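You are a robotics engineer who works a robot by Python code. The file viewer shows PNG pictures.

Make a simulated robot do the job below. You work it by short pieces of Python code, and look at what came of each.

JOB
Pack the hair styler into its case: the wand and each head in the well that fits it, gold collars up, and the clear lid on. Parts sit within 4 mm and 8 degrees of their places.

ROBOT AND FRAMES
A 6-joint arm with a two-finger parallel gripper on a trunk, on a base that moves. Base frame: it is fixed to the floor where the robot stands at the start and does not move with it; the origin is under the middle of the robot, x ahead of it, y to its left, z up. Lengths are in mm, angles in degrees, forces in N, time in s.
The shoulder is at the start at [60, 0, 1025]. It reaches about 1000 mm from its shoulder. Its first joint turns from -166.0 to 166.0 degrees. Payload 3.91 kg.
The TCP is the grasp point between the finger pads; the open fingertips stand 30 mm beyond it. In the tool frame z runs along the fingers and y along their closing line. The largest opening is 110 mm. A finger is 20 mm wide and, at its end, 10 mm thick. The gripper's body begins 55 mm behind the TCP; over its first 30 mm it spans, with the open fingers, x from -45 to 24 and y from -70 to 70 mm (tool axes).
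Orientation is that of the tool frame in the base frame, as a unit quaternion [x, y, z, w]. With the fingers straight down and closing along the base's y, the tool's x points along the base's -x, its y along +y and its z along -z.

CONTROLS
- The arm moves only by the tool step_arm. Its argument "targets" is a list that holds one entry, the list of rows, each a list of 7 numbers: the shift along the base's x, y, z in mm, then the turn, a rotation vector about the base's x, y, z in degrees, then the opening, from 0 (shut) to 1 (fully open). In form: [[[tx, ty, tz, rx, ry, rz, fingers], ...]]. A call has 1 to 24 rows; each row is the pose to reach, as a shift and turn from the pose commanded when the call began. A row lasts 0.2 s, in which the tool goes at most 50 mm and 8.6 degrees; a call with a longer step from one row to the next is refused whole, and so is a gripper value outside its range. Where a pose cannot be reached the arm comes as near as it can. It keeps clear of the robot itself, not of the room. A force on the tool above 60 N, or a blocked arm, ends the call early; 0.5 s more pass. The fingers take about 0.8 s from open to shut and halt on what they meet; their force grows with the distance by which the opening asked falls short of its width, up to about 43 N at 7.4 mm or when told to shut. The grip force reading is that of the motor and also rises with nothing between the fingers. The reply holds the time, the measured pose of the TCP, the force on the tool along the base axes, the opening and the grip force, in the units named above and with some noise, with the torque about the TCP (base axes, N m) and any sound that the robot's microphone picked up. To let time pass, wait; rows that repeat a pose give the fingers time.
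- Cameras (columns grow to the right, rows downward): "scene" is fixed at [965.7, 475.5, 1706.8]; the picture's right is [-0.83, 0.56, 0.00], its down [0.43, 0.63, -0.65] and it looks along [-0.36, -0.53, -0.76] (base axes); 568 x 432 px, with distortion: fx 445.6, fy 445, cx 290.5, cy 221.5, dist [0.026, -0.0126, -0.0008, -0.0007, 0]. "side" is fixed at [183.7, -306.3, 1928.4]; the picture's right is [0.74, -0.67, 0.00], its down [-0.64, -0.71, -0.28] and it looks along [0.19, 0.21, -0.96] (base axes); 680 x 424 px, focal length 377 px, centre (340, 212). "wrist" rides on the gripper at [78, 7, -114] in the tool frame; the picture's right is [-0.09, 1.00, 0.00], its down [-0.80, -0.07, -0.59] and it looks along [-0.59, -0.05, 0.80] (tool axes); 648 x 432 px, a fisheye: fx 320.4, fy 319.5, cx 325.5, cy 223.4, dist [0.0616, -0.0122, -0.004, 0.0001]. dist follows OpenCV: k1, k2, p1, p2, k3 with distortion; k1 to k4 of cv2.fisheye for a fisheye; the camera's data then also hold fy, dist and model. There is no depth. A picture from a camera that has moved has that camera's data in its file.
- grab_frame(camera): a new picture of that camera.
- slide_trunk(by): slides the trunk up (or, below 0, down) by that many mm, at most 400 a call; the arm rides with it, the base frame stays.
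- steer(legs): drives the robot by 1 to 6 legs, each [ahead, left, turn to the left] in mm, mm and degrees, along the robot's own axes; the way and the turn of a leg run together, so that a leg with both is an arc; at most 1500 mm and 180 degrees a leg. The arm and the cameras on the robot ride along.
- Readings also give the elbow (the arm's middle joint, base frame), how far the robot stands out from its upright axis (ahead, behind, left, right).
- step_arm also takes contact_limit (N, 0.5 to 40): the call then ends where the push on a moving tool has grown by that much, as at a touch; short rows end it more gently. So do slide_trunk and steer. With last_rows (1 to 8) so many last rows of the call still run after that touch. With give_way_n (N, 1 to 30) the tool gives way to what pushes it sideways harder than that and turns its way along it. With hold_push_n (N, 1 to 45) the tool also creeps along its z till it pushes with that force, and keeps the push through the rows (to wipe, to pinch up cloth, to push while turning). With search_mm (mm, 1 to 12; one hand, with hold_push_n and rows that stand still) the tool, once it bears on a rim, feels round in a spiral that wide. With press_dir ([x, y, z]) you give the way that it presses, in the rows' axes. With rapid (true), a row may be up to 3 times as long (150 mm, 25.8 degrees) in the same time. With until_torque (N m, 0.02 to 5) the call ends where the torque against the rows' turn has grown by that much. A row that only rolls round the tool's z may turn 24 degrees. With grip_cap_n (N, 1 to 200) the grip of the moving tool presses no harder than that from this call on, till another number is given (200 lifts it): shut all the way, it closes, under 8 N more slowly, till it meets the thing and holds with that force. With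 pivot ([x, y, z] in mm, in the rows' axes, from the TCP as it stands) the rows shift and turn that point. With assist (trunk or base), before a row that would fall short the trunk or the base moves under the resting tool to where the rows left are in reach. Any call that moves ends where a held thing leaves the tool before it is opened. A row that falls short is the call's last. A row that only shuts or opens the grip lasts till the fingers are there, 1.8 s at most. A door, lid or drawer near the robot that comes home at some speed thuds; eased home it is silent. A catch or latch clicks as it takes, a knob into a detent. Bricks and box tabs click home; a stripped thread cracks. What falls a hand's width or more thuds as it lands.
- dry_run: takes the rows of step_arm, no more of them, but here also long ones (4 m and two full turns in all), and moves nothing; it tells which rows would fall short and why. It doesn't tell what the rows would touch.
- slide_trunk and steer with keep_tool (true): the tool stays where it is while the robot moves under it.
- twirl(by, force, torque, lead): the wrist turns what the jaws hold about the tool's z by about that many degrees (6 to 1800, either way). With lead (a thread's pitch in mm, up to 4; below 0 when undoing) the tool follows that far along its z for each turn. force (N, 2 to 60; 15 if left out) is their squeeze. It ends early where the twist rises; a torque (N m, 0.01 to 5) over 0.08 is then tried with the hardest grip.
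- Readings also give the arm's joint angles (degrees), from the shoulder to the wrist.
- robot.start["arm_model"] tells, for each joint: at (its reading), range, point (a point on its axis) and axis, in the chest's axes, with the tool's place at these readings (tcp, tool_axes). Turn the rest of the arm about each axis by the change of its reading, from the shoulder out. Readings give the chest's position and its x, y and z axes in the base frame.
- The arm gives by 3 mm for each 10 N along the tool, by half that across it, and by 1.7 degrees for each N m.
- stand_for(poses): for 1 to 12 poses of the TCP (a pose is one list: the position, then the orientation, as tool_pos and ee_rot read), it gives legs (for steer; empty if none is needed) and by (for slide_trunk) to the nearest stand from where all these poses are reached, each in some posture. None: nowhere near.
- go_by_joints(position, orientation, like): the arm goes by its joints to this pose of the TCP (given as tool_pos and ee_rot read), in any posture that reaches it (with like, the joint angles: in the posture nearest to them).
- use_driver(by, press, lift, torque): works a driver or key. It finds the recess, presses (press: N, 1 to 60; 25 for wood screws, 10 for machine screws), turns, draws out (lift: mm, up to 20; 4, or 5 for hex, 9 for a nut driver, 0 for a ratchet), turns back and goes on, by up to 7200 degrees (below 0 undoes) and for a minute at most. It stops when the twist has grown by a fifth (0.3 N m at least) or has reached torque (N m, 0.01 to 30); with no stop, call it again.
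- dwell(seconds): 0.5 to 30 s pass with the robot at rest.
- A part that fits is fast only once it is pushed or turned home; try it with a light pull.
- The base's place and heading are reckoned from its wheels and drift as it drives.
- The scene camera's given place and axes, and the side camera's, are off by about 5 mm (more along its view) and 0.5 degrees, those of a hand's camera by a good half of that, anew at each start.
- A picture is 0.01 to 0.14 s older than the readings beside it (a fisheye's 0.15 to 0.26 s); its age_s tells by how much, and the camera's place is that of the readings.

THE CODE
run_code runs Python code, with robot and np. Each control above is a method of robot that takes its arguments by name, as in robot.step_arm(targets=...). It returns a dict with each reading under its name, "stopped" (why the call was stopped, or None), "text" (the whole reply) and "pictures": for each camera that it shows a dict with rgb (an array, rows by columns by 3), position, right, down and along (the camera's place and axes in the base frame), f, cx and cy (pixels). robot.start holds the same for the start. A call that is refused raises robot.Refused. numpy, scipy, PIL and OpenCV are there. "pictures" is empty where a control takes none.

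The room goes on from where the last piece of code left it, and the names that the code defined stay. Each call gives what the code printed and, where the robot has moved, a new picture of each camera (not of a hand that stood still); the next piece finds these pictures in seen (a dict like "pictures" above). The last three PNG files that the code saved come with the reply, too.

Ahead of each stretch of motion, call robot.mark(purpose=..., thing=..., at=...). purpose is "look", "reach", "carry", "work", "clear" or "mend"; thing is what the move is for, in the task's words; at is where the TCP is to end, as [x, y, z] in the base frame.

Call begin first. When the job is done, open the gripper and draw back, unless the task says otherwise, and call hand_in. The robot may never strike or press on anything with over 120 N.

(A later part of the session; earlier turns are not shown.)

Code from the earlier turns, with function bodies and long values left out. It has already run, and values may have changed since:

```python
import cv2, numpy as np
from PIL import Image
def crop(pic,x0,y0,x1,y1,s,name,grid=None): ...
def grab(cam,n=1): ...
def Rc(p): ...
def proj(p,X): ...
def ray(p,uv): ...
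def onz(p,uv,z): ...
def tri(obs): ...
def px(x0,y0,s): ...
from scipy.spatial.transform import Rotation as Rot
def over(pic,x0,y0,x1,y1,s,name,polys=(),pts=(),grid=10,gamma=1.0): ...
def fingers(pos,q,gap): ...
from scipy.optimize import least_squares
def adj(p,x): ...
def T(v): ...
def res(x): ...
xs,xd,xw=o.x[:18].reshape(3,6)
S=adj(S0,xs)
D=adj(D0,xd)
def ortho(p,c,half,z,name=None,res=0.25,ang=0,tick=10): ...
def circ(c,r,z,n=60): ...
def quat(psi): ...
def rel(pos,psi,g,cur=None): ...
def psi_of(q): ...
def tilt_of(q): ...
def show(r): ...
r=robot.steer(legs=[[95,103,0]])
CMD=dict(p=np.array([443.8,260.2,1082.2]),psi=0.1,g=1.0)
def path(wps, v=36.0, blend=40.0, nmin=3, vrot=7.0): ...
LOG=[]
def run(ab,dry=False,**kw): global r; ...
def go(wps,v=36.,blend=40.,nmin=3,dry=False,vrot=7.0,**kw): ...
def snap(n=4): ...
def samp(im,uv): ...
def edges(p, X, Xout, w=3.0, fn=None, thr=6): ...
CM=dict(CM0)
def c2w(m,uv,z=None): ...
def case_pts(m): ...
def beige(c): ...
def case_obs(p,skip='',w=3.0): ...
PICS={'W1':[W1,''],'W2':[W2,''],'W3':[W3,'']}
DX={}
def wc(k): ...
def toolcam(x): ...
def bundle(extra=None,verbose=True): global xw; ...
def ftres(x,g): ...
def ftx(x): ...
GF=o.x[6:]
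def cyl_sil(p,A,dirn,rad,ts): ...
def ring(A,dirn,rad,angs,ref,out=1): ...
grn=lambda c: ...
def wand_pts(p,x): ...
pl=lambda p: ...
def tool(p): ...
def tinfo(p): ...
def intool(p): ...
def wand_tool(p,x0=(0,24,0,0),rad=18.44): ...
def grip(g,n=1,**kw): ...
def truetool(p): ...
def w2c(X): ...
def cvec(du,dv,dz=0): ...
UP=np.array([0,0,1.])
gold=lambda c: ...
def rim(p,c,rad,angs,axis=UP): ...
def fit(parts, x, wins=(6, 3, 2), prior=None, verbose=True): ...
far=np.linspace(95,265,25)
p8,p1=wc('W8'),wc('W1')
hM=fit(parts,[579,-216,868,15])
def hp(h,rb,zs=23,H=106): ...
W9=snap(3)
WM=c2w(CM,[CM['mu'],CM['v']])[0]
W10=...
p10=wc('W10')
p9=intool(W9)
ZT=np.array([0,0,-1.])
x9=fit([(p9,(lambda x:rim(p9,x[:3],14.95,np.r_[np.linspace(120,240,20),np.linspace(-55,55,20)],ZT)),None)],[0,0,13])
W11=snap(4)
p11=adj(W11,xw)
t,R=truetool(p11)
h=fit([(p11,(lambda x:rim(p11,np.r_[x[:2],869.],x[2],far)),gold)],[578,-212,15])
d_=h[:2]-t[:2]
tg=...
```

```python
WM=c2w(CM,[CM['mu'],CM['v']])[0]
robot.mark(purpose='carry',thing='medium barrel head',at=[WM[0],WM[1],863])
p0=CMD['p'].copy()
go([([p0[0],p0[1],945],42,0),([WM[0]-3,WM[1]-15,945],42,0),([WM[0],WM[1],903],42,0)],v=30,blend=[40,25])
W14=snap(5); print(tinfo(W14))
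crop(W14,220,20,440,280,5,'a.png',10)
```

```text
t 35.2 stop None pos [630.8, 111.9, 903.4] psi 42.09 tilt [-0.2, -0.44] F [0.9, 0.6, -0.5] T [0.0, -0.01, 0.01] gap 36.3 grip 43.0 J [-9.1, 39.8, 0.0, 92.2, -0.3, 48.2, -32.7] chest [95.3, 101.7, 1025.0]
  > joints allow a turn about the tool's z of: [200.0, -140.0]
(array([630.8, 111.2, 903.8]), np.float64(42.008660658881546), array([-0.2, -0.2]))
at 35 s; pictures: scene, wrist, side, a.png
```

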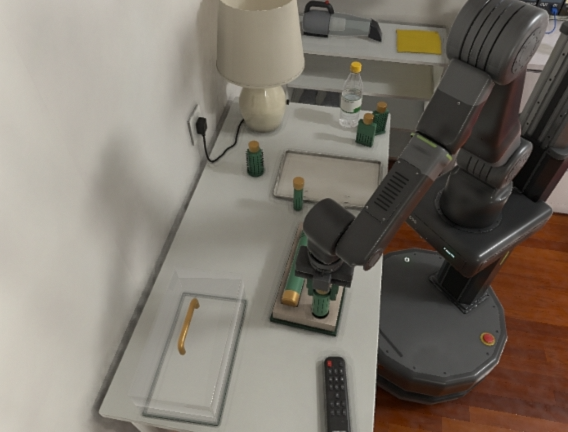

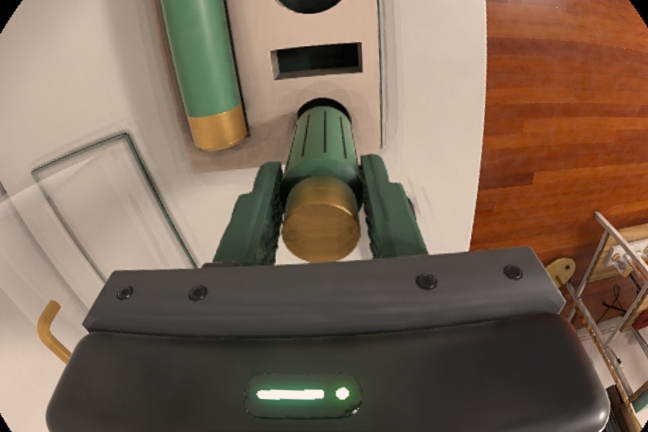

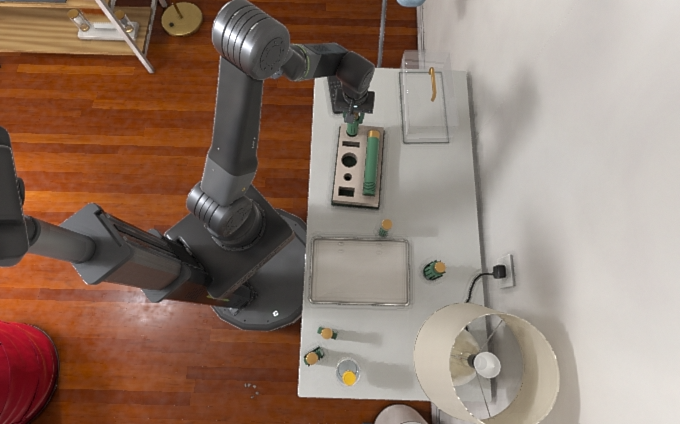

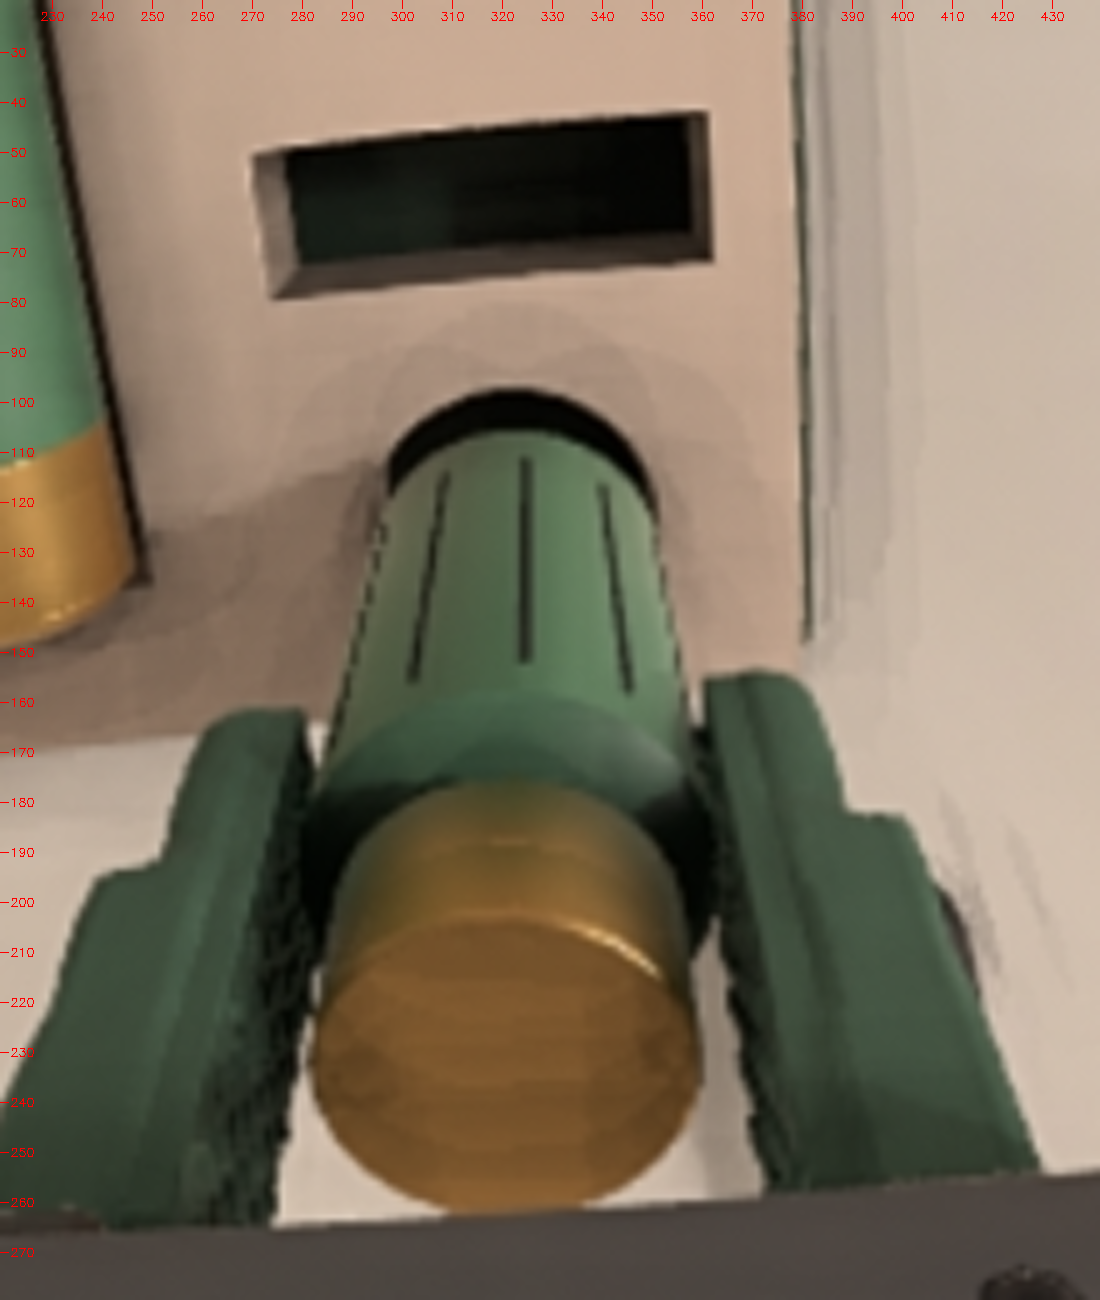

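```python
def addpic(k,p,skip,verbose=True):
    PICS[k]=[p,skip]; bundle(lambda x:ftres(x,GF),verbose=False); bundle(lambda x:ftres(x,GF),verbose=False)
    if verbose: print('xw',np.round(xw,2).tolist(),{a:round(float(b),2) for a,b in CM.items()},k,np.round(DX[k],2).tolist())
    return wc(k)
p14=addpic('W14',W14,'tm')
t,R=truetool(p14); q=intool(W14)
zb=852.8-762.7
xb=fit([(q,(lambda x:rim(q,np.r_[x[:2],zb],x[2],np.linspace(-60,60,25),ZT)),lambda c:-c[...,1])],[0,0,18.3],prior=lambda x:[(x[2]-18.3)*2])
xt=fit([(q,(lambda x:rim(q,x[:3],14.9,np.r_[np.linspace(100,150,10),np.linspace(210,260,10),np.linspace(-55,55,20)],ZT)),None)],[0,0,-16])
foot=t+R@np.r_[xb[:2],zb]; print('foot',foot,w2c(foot)-[CM['mu'],CM['v']])
wl=fit([(p14,(lambda x:rim(p14,np.r_[x[:2],CM['z']],CM['md']/2,np.linspace(-60,60,25))),lambda c:c[...,0])],WM[:2]); print(w2c(np.r_[wl,0])-[CM['mu'],CM['v']])
```

```text
xw [1.91, 0.65, 4.9, 0.2, 0.03, 0.09] {'x': 571.16, 'y': -1.83, 'a': 41.95, 'z': 800.28, 'v': 44.0, 'ru': -92.3, 'rw': 31.81, 'rl': 51.82, 'su': -42.37, 'sd': 27.87, 'lu': 17.66, 'ld': 53.72, 'fu': 74.76, 'fw': 19.81, 'fl': 58.03, 'mu': 119.78, 'md': 39.54, 'tu': 11.48, 'tv': -27.86, 'tl': 221.88, 'tw': 40.05} W14 [0.03, 0.31, 0.38, 0.09, -0.03, 0.02]
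[-0.29, 0.13, 18.62] rms 0.21 [25]
[-3.16, -0.24, -13.8] rms 0.55 [29]
foot [631.2 111.7 813.7] [[0.7 0.3]]
[630.83, 110.73] rms 0.12 [25]
[[-0.2 -0.2]]
at 35 s; pictures: none, as the robot has not moved
```

```python
def lower(xy,psi,z1,lim=4,step=5.,first=8.):
    z0=CMD['p'][2]; n=int(np.ceil((z0-z1)/step)); zs=np.linspace(z0,z1,n+1)[1:]; ab=[]
    for z in zs:
        f=min(1,(z0-z)/first); ab.append(np.r_[CMD['p'][:2]+f*(np.array(xy[:2])-CMD['p'][:2]),z,CMD['psi']+f*(psi-CMD['psi']),CMD['g']])
    return run(np.array(ab),contact_limit=lim)
lower(CMD['p']+cvec(-0.7,-0.4),42,857,lim=4)
W15=snap(3); print(tinfo(W15))
```

```text
t 37.8 stop stopped in row 10: the force on the tool changed by as much as was asked; the commanded pose now lies on the row's line, as far along as the tool got pos [630.8, 110.9, 864.7] psi 42.09 tilt [-0.13, -0.3] F [0.2, 0.8, -0.1] T [0.01, -0.03, -0.01] gap 36.3 grip 43.3 J [-9.0, 44.1, 0.0, 93.3, -0.4, 42.8, -32.7] chest [95.4, 101.8, 1024.9]
  > joints allow a turn about the tool's z of: [200.0, -140.0]
  > stopped in row 10: the force on the tool changed by as much as was asked; the commanded pose now lies on the row's line, as far along as the tool got
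(array([629.6, 110. , 865. ]), np.float64(41.972388241908696), array([-0.2, -0.3]))
at 38 s; pictures: scene, wrist, side
```

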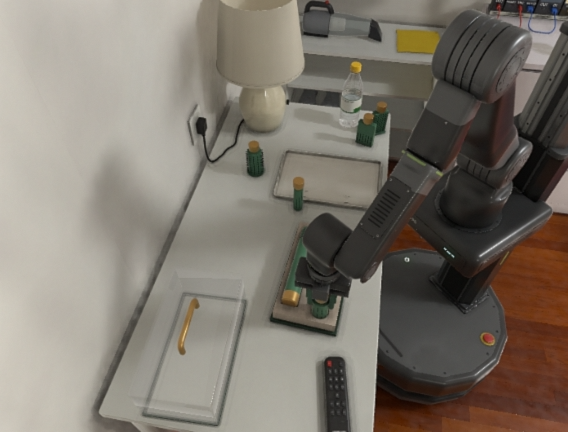

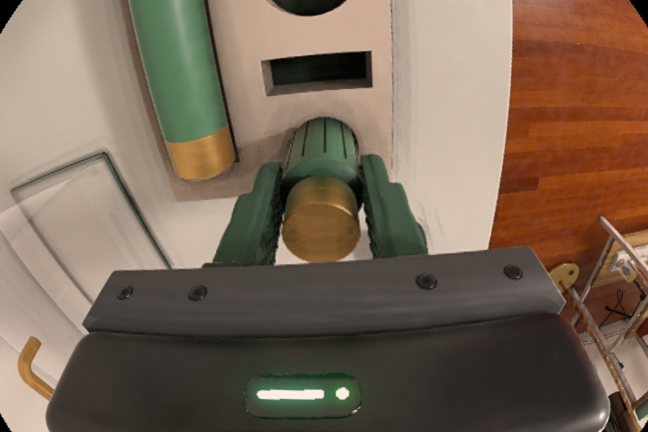

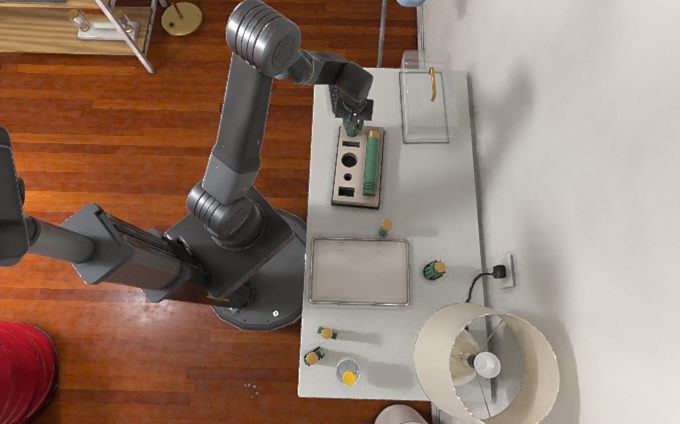

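```python
p6=wc('W6'); p2=wc('W2')
for p in (p6,p2):
    c=c2w(CM,[CM['lu'],CM['v']])[0]
    z=fit([(p,(lambda x:rim(p,np.r_[c[:2],x[0]],CM['ld']/2,np.linspace(140,220,25))),lambda c:c[...,0])],[772.],wins=(5,3))
p15=addpic('W15',W15,'tm'); t,R=truetool(p15); print(t,w2c(t+R@[0,0,zb])-[CM['mu'],CM['v']],(t+R@[0,0,zb])[2])
```

```text
[772.59] rms 0.18 [25]
[772.68] rms 0.17 [25]
xw [1.77, 0.75, 4.97, 0.16, -0.01, 0.12] {'x': 570.89, 'y': -1.77, 'a': 41.99, 'z': 800.4, 'v': 44.0, 'ru': -92.3, 'rw': 31.79, 'rl': 51.8, 'su': -42.39, 'sd': 27.86, 'lu': 17.57, 'ld': 53.65, 'fu': 74.67, 'fw': 19.88, 'fl': 58.06, 'mu': 119.66, 'md': 39.5, 'tu': 11.39, 'tv': -27.78, 'tl': 221.73, 'tw': 40.01} W15 [-0.47, 0.27, 0.38, 0.06, 0.04, 0.07]
[630.4 109.9 865. ] [[-1.1 -1. ]] 774.8816785031684
at 38 s; pictures: none, as the robot has not moved
```

```python
robot.mark(purpose='clear',thing='medium barrel head',at=[631,111,930])
CMD['p']=np.array([630.4,110.4,864.8]); CMD['psi']=42.
p0=CMD['p']+[0,0,-0.8]
run(np.array([np.r_[p0,42,0.47]]*2))
robot.mark(purpose='reach',thing='flat head',at=[142,-308,853])
go([(p0+[0,0,85],42,0.5),([170,-283,950],28,0.68),([143,-307,928],27,0.68)],v=42,blend=[35,25])
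W16=snap(5); print(tinfo(W16))
crop(W16,150,0,480,280,4,'a.png',10)
S1=grab('scene',6); D1=grab('side',6); crop(S1,255,210,370,345,7,'b.png',10)
```

```text
t 38.8 stop None pos [631.3, 111.8, 863.3] psi 42.09 tilt [-0.24, -0.34] F [0.5, 0.6, -0.7] T [-0.02, 0.02, 0.01] gap 51.5 grip 0.0 J [-9.1, 44.2, 0.0, 93.3, -0.4, 42.7, -32.6] chest [95.4, 101.8, 1025.0]
  > joints allow a turn about the tool's z of: [200.0, -140.0]
t 44.0 stop None pos [143.1, -305.9, 929.0] psi 26.82 tilt [-0.28, -0.3] F [-0.1, -0.6, -0.2] T [0.03, 0.0, -0.01] gap 74.3 grip 0.0 J [82.4, 30.7, 0.0, 103.6, -0.3, 45.3, -109.0] chest [94.0, 101.1, 1024.9]
  > joints allow a turn about the tool's z of: [280.0, -60.0]
(array([ 142.3, -306.2,  929.2]), np.float64(26.83536689149914), array([-0.2, -0.3]))
at 44 s; pictures: scene, wrist, side, a.png, b.png
```

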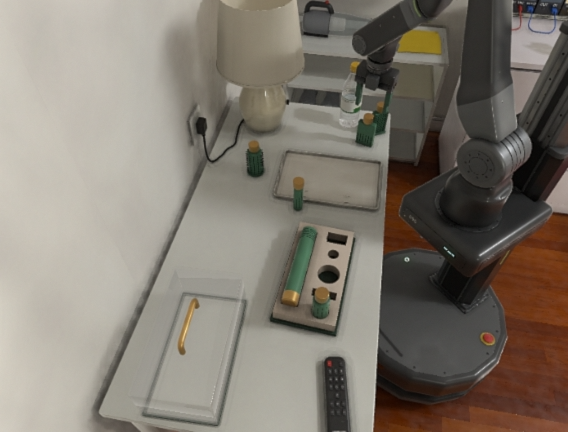

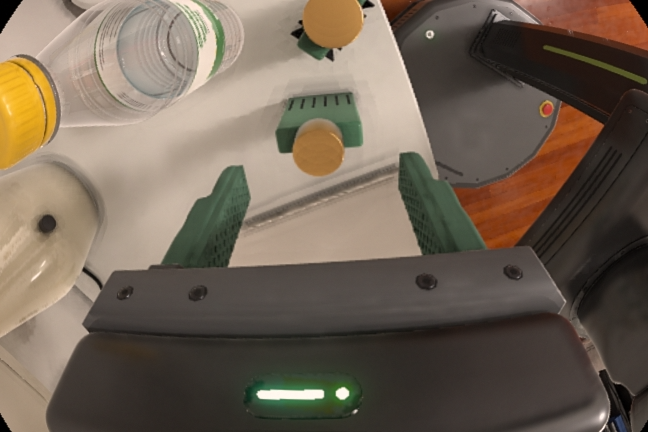

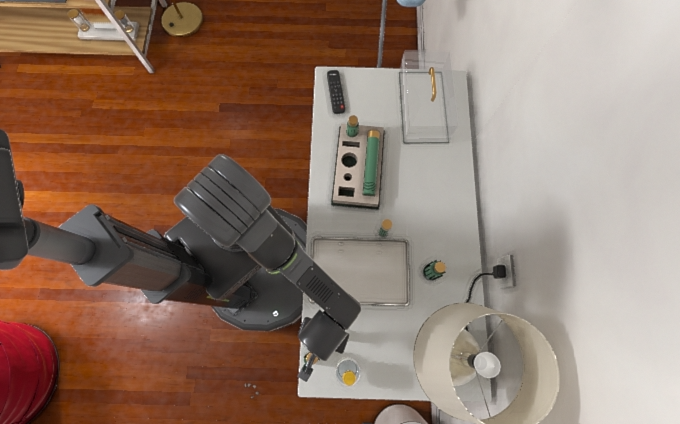

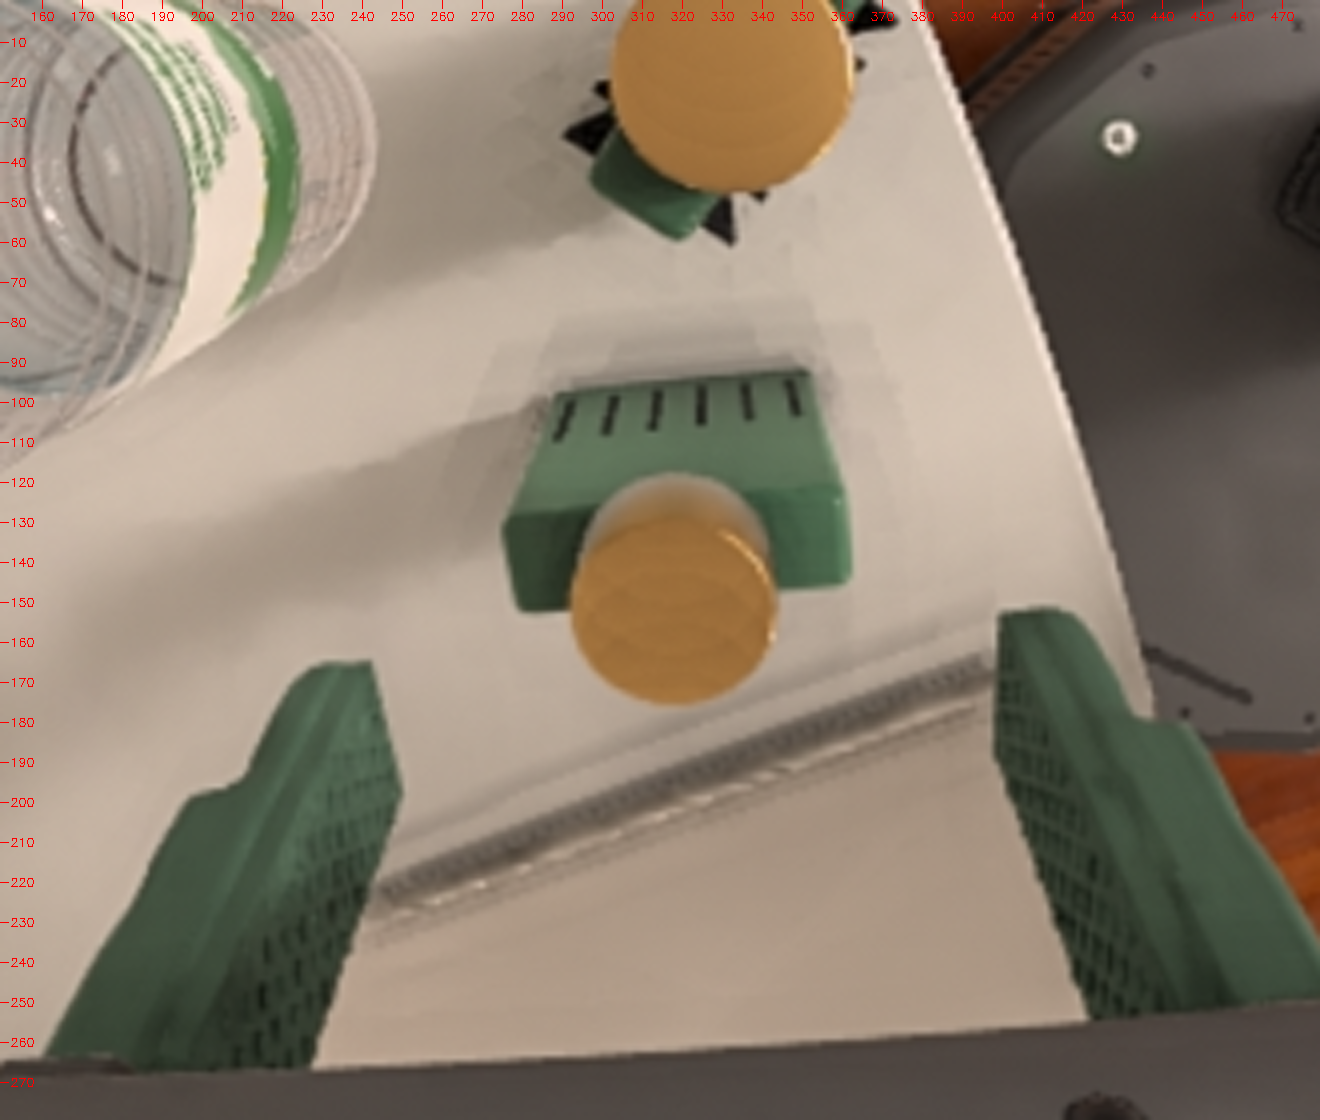

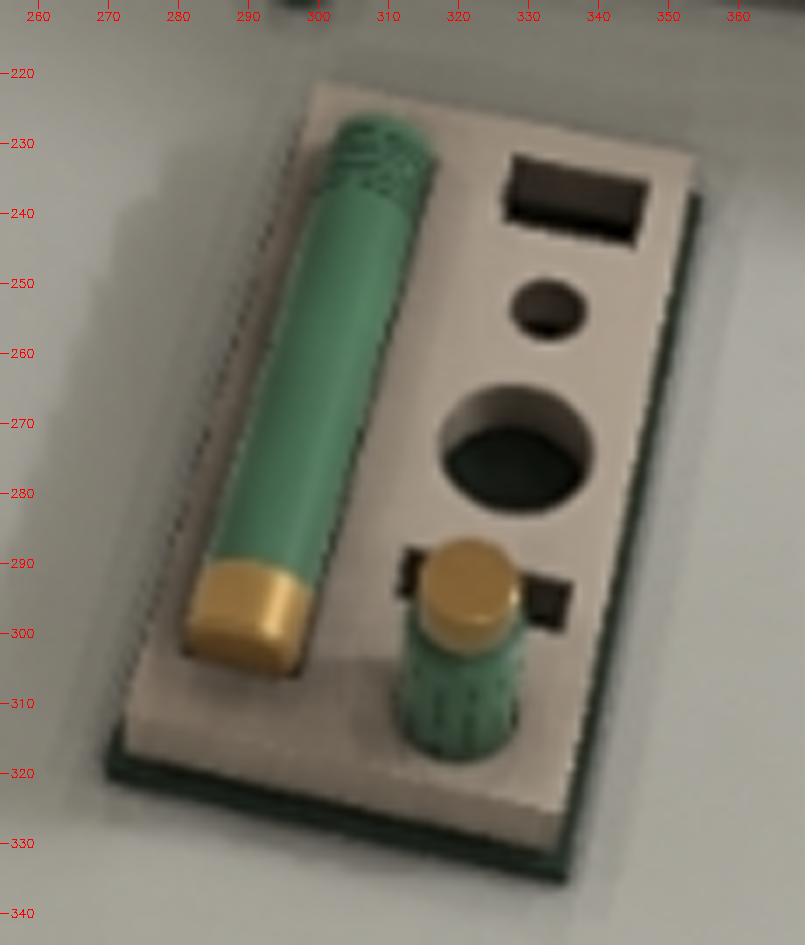

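```python
p16=adj(W16,xw); t16,R16=truetool(p16); print(t16,np.degrees(np.arctan2(-R16[0,1],R16[1,1])))
hF=fit([(p16,(lambda x:rim(p16,np.r_[x[:2],869.],x[2],far)),gold)],[142,-308,15])
hP=fit([(p16,(lambda x:rim(p16,np.r_[x[:2],869.],x[2],np.linspace(0,360,40))),gold)],[71,-328,15])
def boxpts(c,psi,pts):
    a=np.radians(psi); ex=np.array([-np.cos(a),-np.sin(a),0]); ey=np.array([-np.sin(a),np.cos(a),0]); pts=np.array(pts,float)
    return np.r_[c[:2],0]+pts[:,:1]*ex+pts[:,1:2]*ey+pts[:,2:3]*UP
def flat_edges(x,zt=848.,z0=763.):
    W_,L_=x[3]/2,x[4]/2; P=[];Q=[]
    for s_ in np.linspace(-.85,.85,20): P.append([W_,s_*L_,z0]);Q.append([W_+.5,s_*L_,z0])
    for s_ in np.r_[np.linspace(-.88,-.62,6),np.linspace(.62,.88,6)]: P.append([-W_,s_*L_,zt]);Q.append([-W_-.5,s_*L_,zt])
    for sg in(-1,1):
        for s_ in np.linspace(-.7,.7,8): P.append([s_*W_,sg*L_,zt]);Q.append([s_*W_,sg*(L_+.5),zt])
        for z in np.linspace(z0+8,zt-8,10): P.append([W_,sg*L_,z]);Q.append([W_,sg*(L_+.5),z])
    return boxpts(x,x[2],P),boxpts(x,x[2],Q)
xF=fit([(p16,flat_edges,grn)],[hF[0],hF[1],27,16,54])
def boxpoly(x,zt=848.,z0=763.):
    W_,L_=x[3]/2,x[4]/2; return [boxpts(x,x[2],[[W_,L_,z],[W_,-L_,z],[-W_,-L_,z],[-W_,L_,z],[W_,L_,z]]) for z in(zt,z0)]
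over(p16,260,0,400,190,7,'a.png',boxpoly(xF)+[circ(hF,15,869),circ(hP,15,869)])
over(p16,0,0,260,200,4,'b.png',[circ([117,-418],15,973),circ([117,-418],15,958),circ([117,-418],32,763),circ([117,-418],32,900)])
```

```text
[ 142.3 -306.2  929.2] 26.835366891499145
[144.66, -308.2, 14.91] rms 0.1 [25]
numpy/_core/_methods.py:222: RuntimeWarning: Degrees of freedom <= 0 for slice
  ret = _var(a, axis=axis, dtype=dtype, out=out, ddof=ddof,
numpy/_core/_methods.py:180: RuntimeWarning: invalid value encountered in divide
  arrmean = um.true_divide(arrmean, div, out=arrmean,
numpy/_core/_methods.py:214: RuntimeWarning: invalid value encountered in scalar divide
  ret = ret.dtype.type(ret / rcount)
[72.81, -328.68, 16.98] rms nan [0]
[143.26, -308.49, 27.37, 15.96, 54.33] rms 0.28 [67]
at 44 s; pictures: a.png, b.png
```

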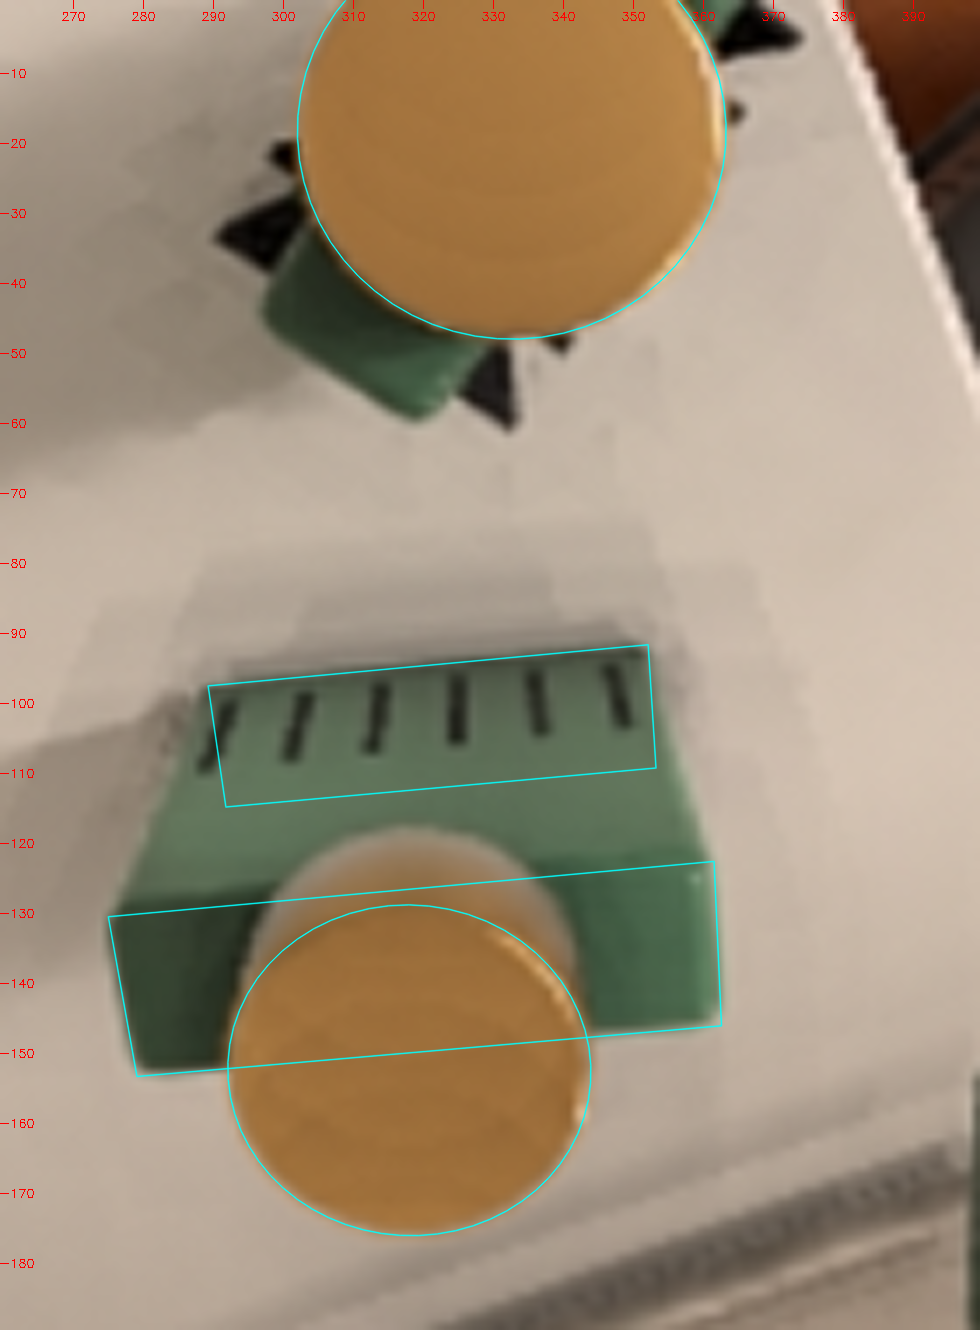

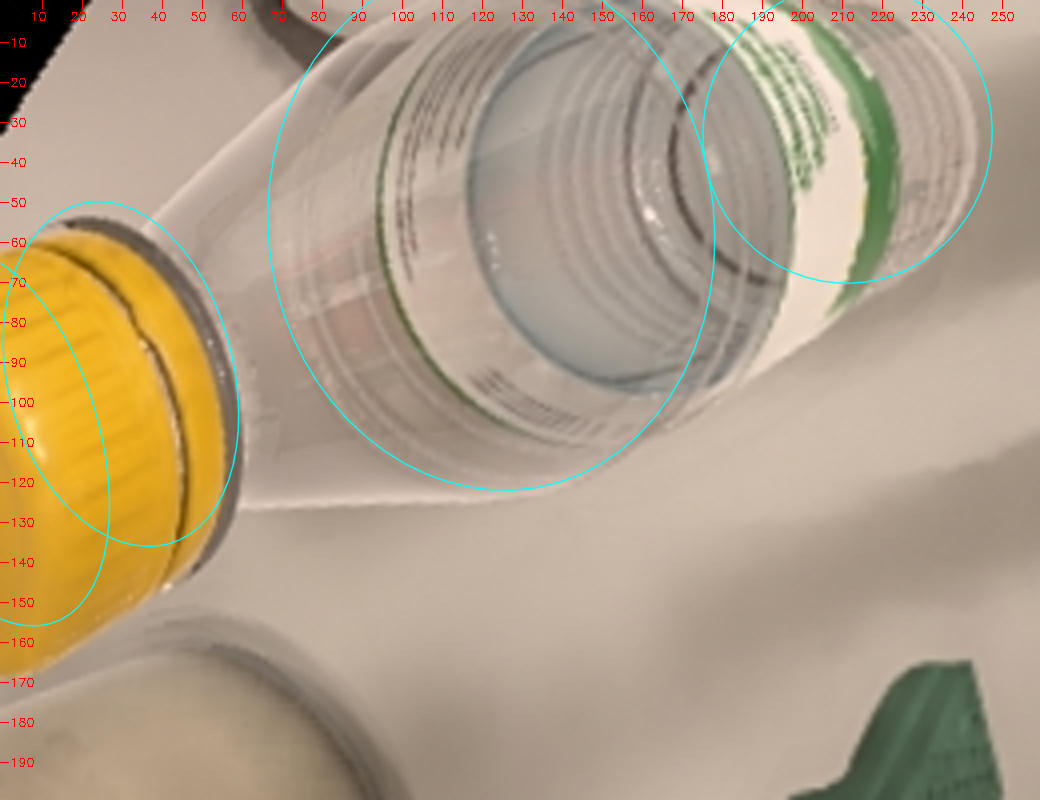

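```python
tg=np.r_[CMD['p'][:2]+np.array([143.9,-308.4])-(0.7*t16[:2]+0.3*np.array(r['tool_pos'][:2])),852.3]
go([(tg+[0,0,45],27.5,0.66),(tg,27.5,0.63)],v=22,blend=15)
grip(0); W17=snap(3)
q=intool(W17)
def tbox(x,zt,z0):
    # box held in the tool: x,y,yaw,W,L,pitch(about y),roll(about x)
    def tr(P):
        P=np.array(P,float); Rr=Rot.from_euler('zyx',[-x[2],x[5],x[6]],degrees=True).as_matrix(); return (P-[0,0,15])@Rr.T+[x[0],x[1],15]
    return tr
def tflat(x,zt=4.,z0=89.5):
    W_,L_=x[3]/2,x[4]/2; P=[];Q=[]; tr=tbox(x,zt,z0)
    for s_ in np.linspace(-.85,.85,20): P.append([W_,s_*L_,z0]);Q.append([W_+.5,s_*L_,z0])
    for s_ in np.r_[np.linspace(-.88,-.72,5),np.linspace(.72,.88,5)]: P.append([-W_,s_*L_,zt]);Q.append([-W_-.5,s_*L_,zt])
    for sg in(-1,1):
        for z in np.linspace(45,z0-6,12): P.append([W_,sg*L_,z]);Q.append([W_,sg*(L_+.5),z])
    return tr(P),tr(Q)
def tpoly(x,zt=4.,z0=89.5):
    W_,L_=x[3]/2,x[4]/2; tr=tbox(x,zt,z0); return [tr([[W_,L_,z],[W_,-L_,z],[-W_,-L_,z],[-W_,L_,z],[W_,L_,z]]) for z in(zt,z0)]
prF=lambda x:[(x[3]-16)*3,(x[4]-54.3)*1,x[5]*0.5,x[6]*0.5]
xf=fit([(q,tflat,grn)],[0,0,0,16,54.3,0,0],prior=prF)
over(q,240,80,410,270,6,'a.png',tpoly(xf))
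```

```text
t 45.4 stop None pos [144.6, -308.5, 853.7] psi 27.43 tilt [-0.2, -0.17] F [-0.6, 0.2, 0.2] T [-0.01, -0.01, 0.0] gap 70.3 grip 0.1 J [82.3, 40.6, 0.0, 105.4, -0.2, 33.7, -109.3] chest [94.1, 100.7, 1024.9]
  > joints allow a turn about the tool's z of: [280.0, -60.0]
t 46.6 stop None pos [144.4, -308.0, 853.5] psi 27.41 tilt [0.0, 0.0] F [0.1, 0.1, -0.4] T [-0.04, 0.0, -0.03] gap 54.8 grip 42.3 J [82.3, 40.6, 0.0, 105.4, 0.0, 33.8, -109.5] chest [94.1, 100.9, 1024.9]
  > mean force: [-0.11, -0.32, 0.02]
  > joints allow a turn about the tool's z of: [280.0, -60.0]
[3.09, 0.48, -0.02, 15.98, 53.25, -1.23, -0.05] rms 0.34 [54]
at 47 s; pictures: scene, wrist, side, a.png
```

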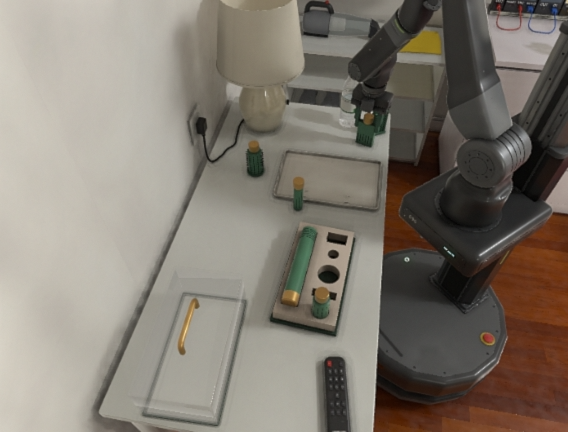

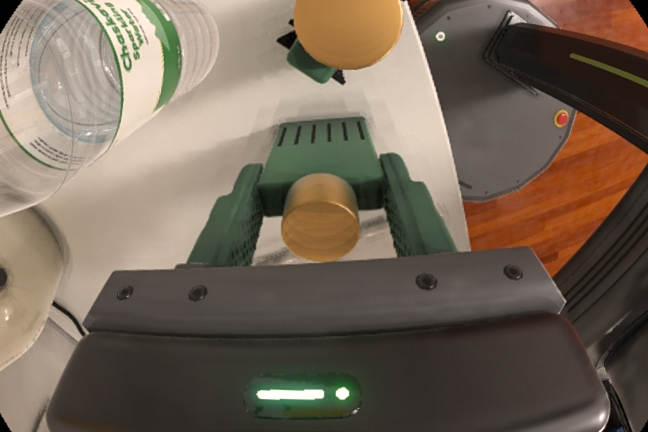

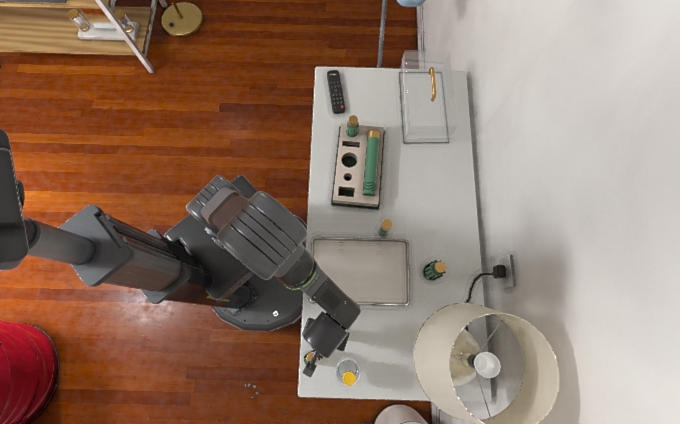

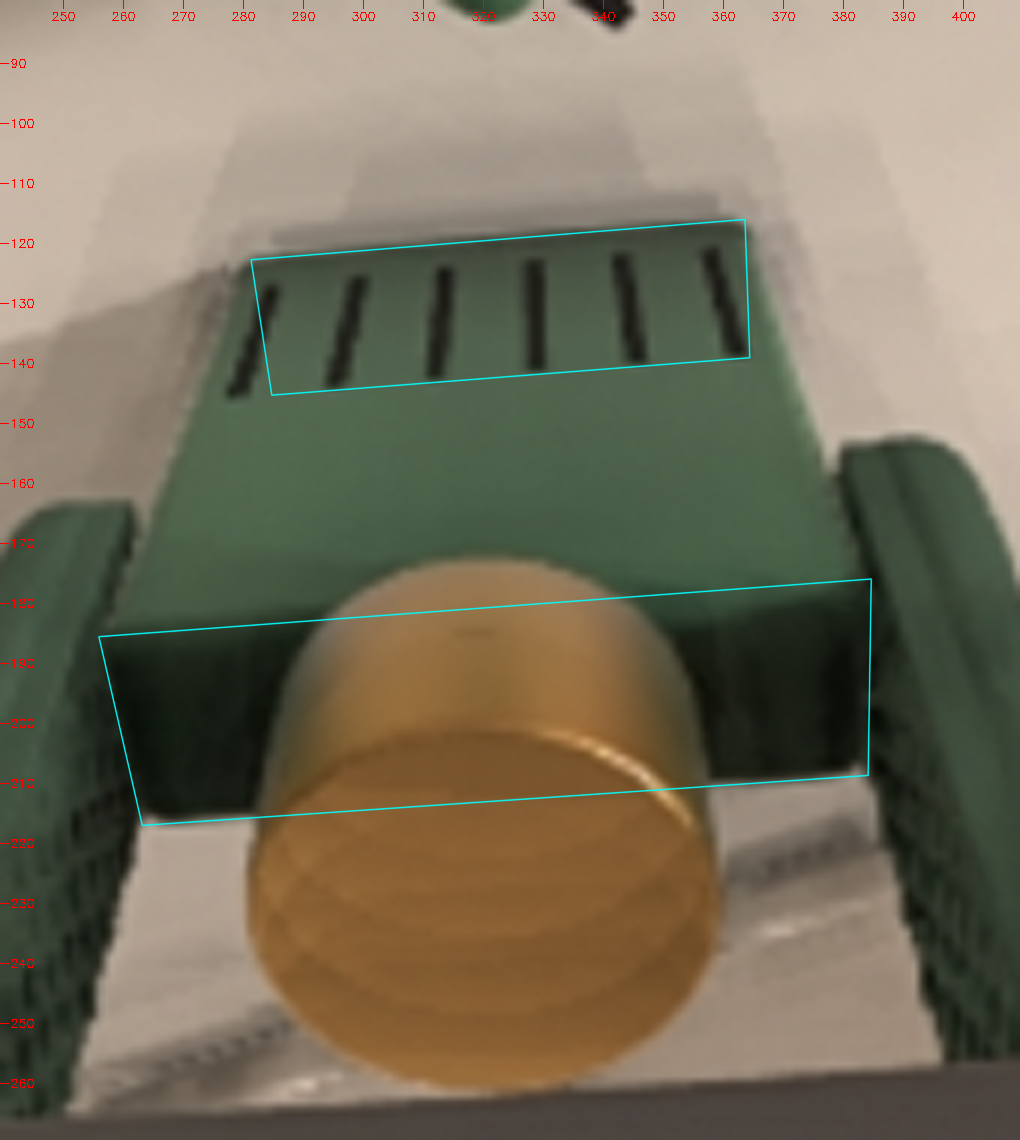

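```python
WF=c2w(CM,[CM['fu'],CM['v']])[0]; print(WF)
robot.mark(purpose='carry',thing='flat head',at=[WF[0],WF[1],864])
p0=CMD['p'].copy(); h_=WF+cvec(0.6,-0.3)
go([([p0[0],p0[1],870],27.5,0),([p0[0]+5,p0[1]+5,935],27.5,0),([h_[0]-14,h_[1]-12,935],42,0),([h_[0],h_[1],902.5],42,0)],v=38,blend=[8,35,25])
W18=snap(5); print(tinfo(W18))
p18=addpic('W18',W18,'tm'); t,R=truetool(p18); q=intool(W18)
xf2=fit([(q,tflat,grn)],xf,prior=prF)
X,_,I=case_pts(CM)
over(p18,230,30,420,270,5,'a.png',[pl@R.T+t for pl in tpoly(xf2)],pts=X[I=='f'])
```

```text
[597.   80.9 800.4]
t 51.7 stop None pos [599.0, 82.1, 902.5] psi 42.09 tilt [-0.13, -0.3] F [0.5, -0.1, -1.4] T [0.0, 0.01, 0.04] gap 54.8 grip 42.6 J [-6.0, 37.1, 0.0, 97.9, -0.4, 45.1, -35.7] chest [96.5, 101.5, 1025.1]
  > joints allow a turn about the tool's z of: [200.0, -130.0]
(array([597.8,  81.7, 903.4]), np.float64(41.93107183964547), array([-0.2, -0.2]))
xw [1.68, 0.71, 5.01, 0.18, -0.04, 0.14] {'x': 570.73, 'y': -1.82, 'a': 42.0, 'z': 800.55, 'v': 44.0, 'ru': -92.3, 'rw': 31.78, 'rl': 51.78, 'su': -42.42, 'sd': 27.85, 'lu': 17.51, 'ld': 53.68, 'fu': 74.62, 'fw': 19.86, 'fl': 58.02, 'mu': 119.57, 'md': 39.48, 'tu': 11.35, 'tv': -27.75, 'tl': 221.61, 'tw': 39.99} W18 [-0.25, 0.41, 0.5, 0.12, 0.02, 0.05]
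[3.08, 0.34, 0.27, 15.98, 53.19, -1.17, -0.14] rms 0.45 [49]
at 52 s; pictures: scene, wrist, side, a.png
```

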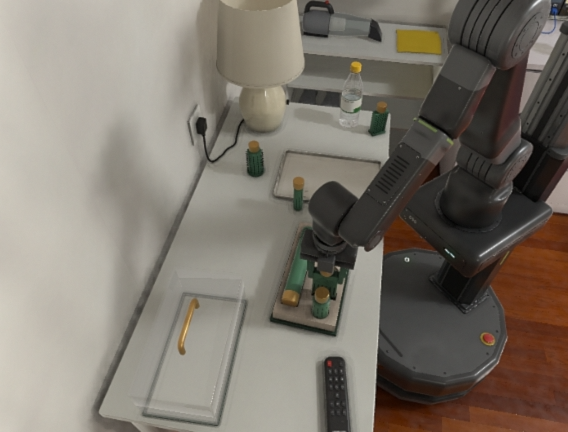

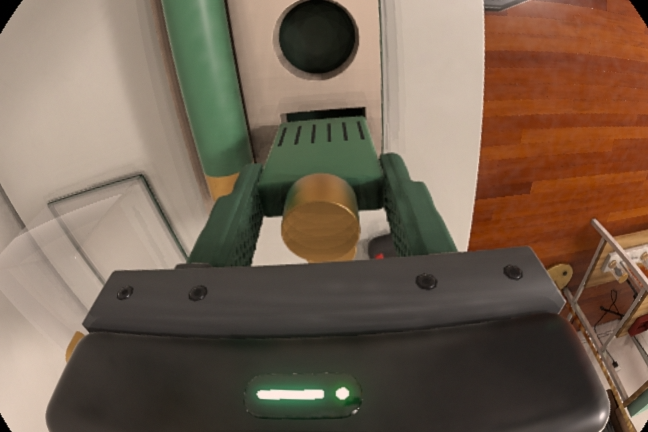

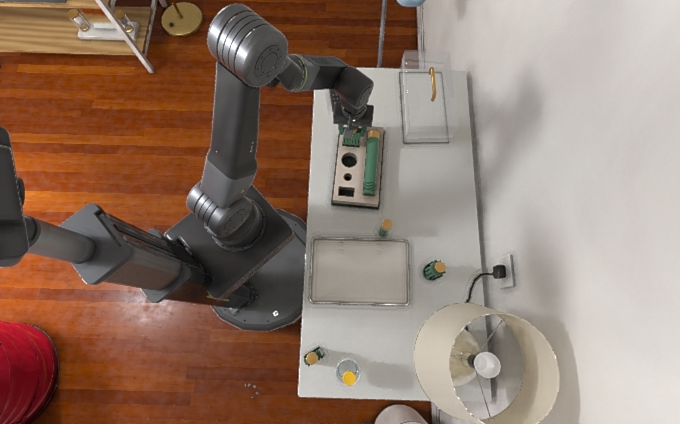

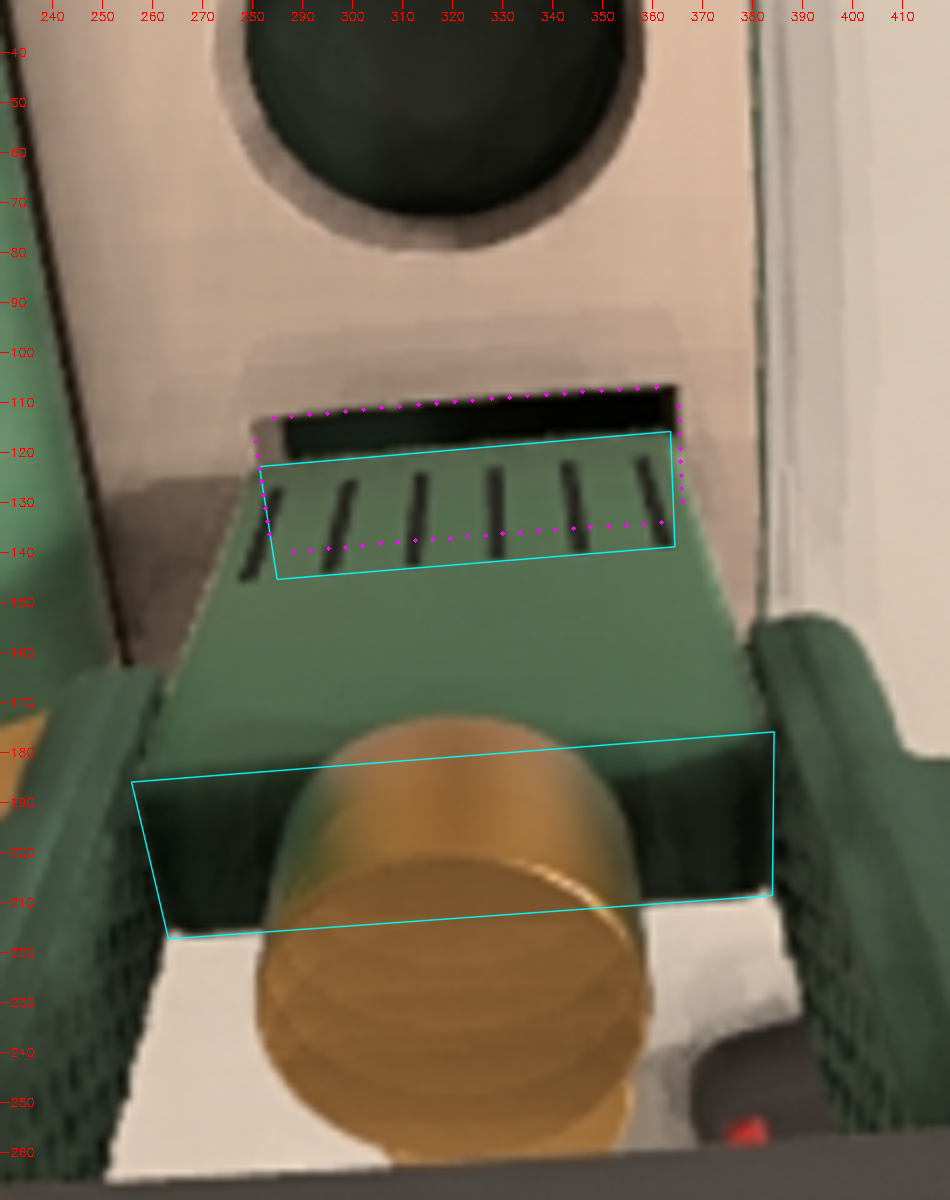

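```python
foot=t+R@[0.8,0.5,91]; e_=w2c(foot)[0]-[CM['fu'],CM['v']]; ya=np.degrees(np.arctan2(-R[0,1],R[1,1]))+0.1-CM['a']; print(foot,e_,ya)
lower(CMD['p']+cvec(-e_[0],-e_[1]),42-ya,859,lim=4)
W19=snap(3); print(tinfo(W19))
```

```text
[597.6  81.5 812.4] [ 1.1 -0.1] 0.060577442014441374
t 54.2 stop stopped in row 9: the force on the tool changed by as much as was asked; the commanded pose now lies on the row's line, as far along as the tool got pos [596.8, 81.3, 863.8] psi 42.09 tilt [0.04, -0.11] F [0.8, 1.5, -1.3] T [0.06, -0.11, -0.06] gap 54.8 grip 42.8 J [-5.8, 41.5, 0.0, 99.3, -0.3, 39.1, -35.9] chest [96.7, 101.7, 1025.1]
  > joints allow a turn about the tool's z of: [200.0, -130.0]
  > stopped in row 9: the force on the tool changed by as much as was asked; the commanded pose now lies on the row's line, as far along as the tool got
(array([594.8,  81.6, 863.8]), np.float64(42.00505237817827), array([-0.1, -0.1]))
at 54 s; pictures: scene, wrist, side
```

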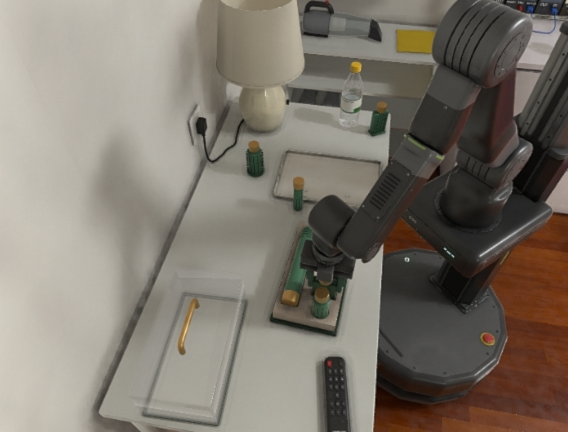

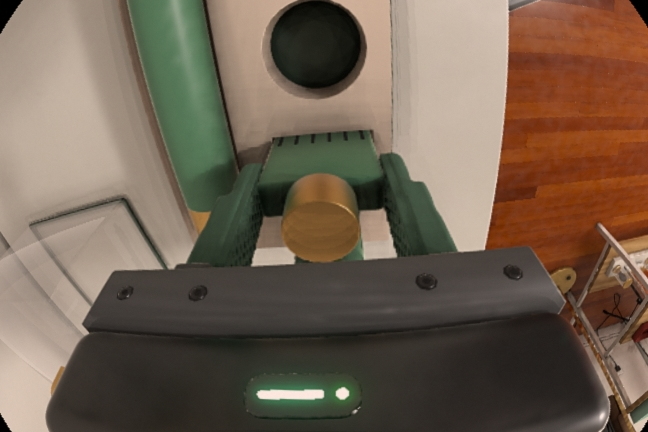

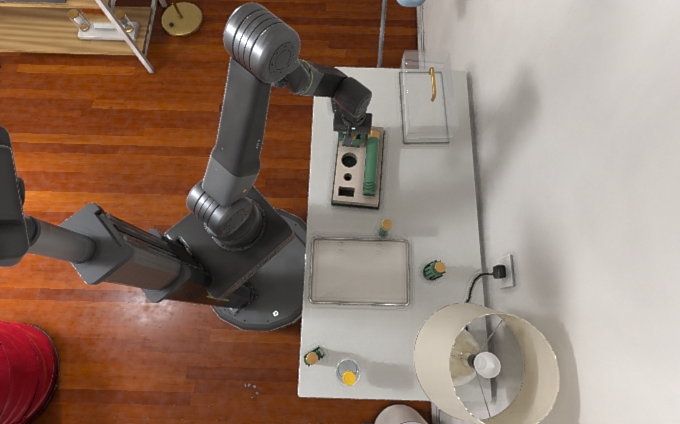

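```python
def sh(x,n=200): return circ(x[:2],x[2],x[3],n),circ(x[:2],x[4],x[5],n)
obsL=[(S,0,[(217,66),(304,66),(260,84.5),(232,79),(290,78)]),(D,0,[(413.5,358),(425,321),(445,307),(420,392)]),(D,1,[(452,365),(559,372),(503,313),(470,326),(540,330)])]
def f(x):
    cs=sh(x,1500); return np.array([np.min(np.linalg.norm(proj(p,cs[j])-q_,axis=1)) for p,j,L in obsL for q_ in L])
o=least_squares(f,[360,-590,125,980,100,1180],diff_step=1e-3); print(o.x,o.fun); LAMP=o.x
over(D,400,250,600,424,5,'a.png',sh(o.x)); over(S,180,0,340,180,5,'b.png',sh(o.x))
```

```text
[ 351.4 -577.1  130.9  991.7   98.7 1197.3] [0.  0.5 0.  0.2 0.  1.1 0.3 0.9 2.1 0.5 1.5 1.7 0.9 1.3]
at 54 s; pictures: a.png, b.png
```

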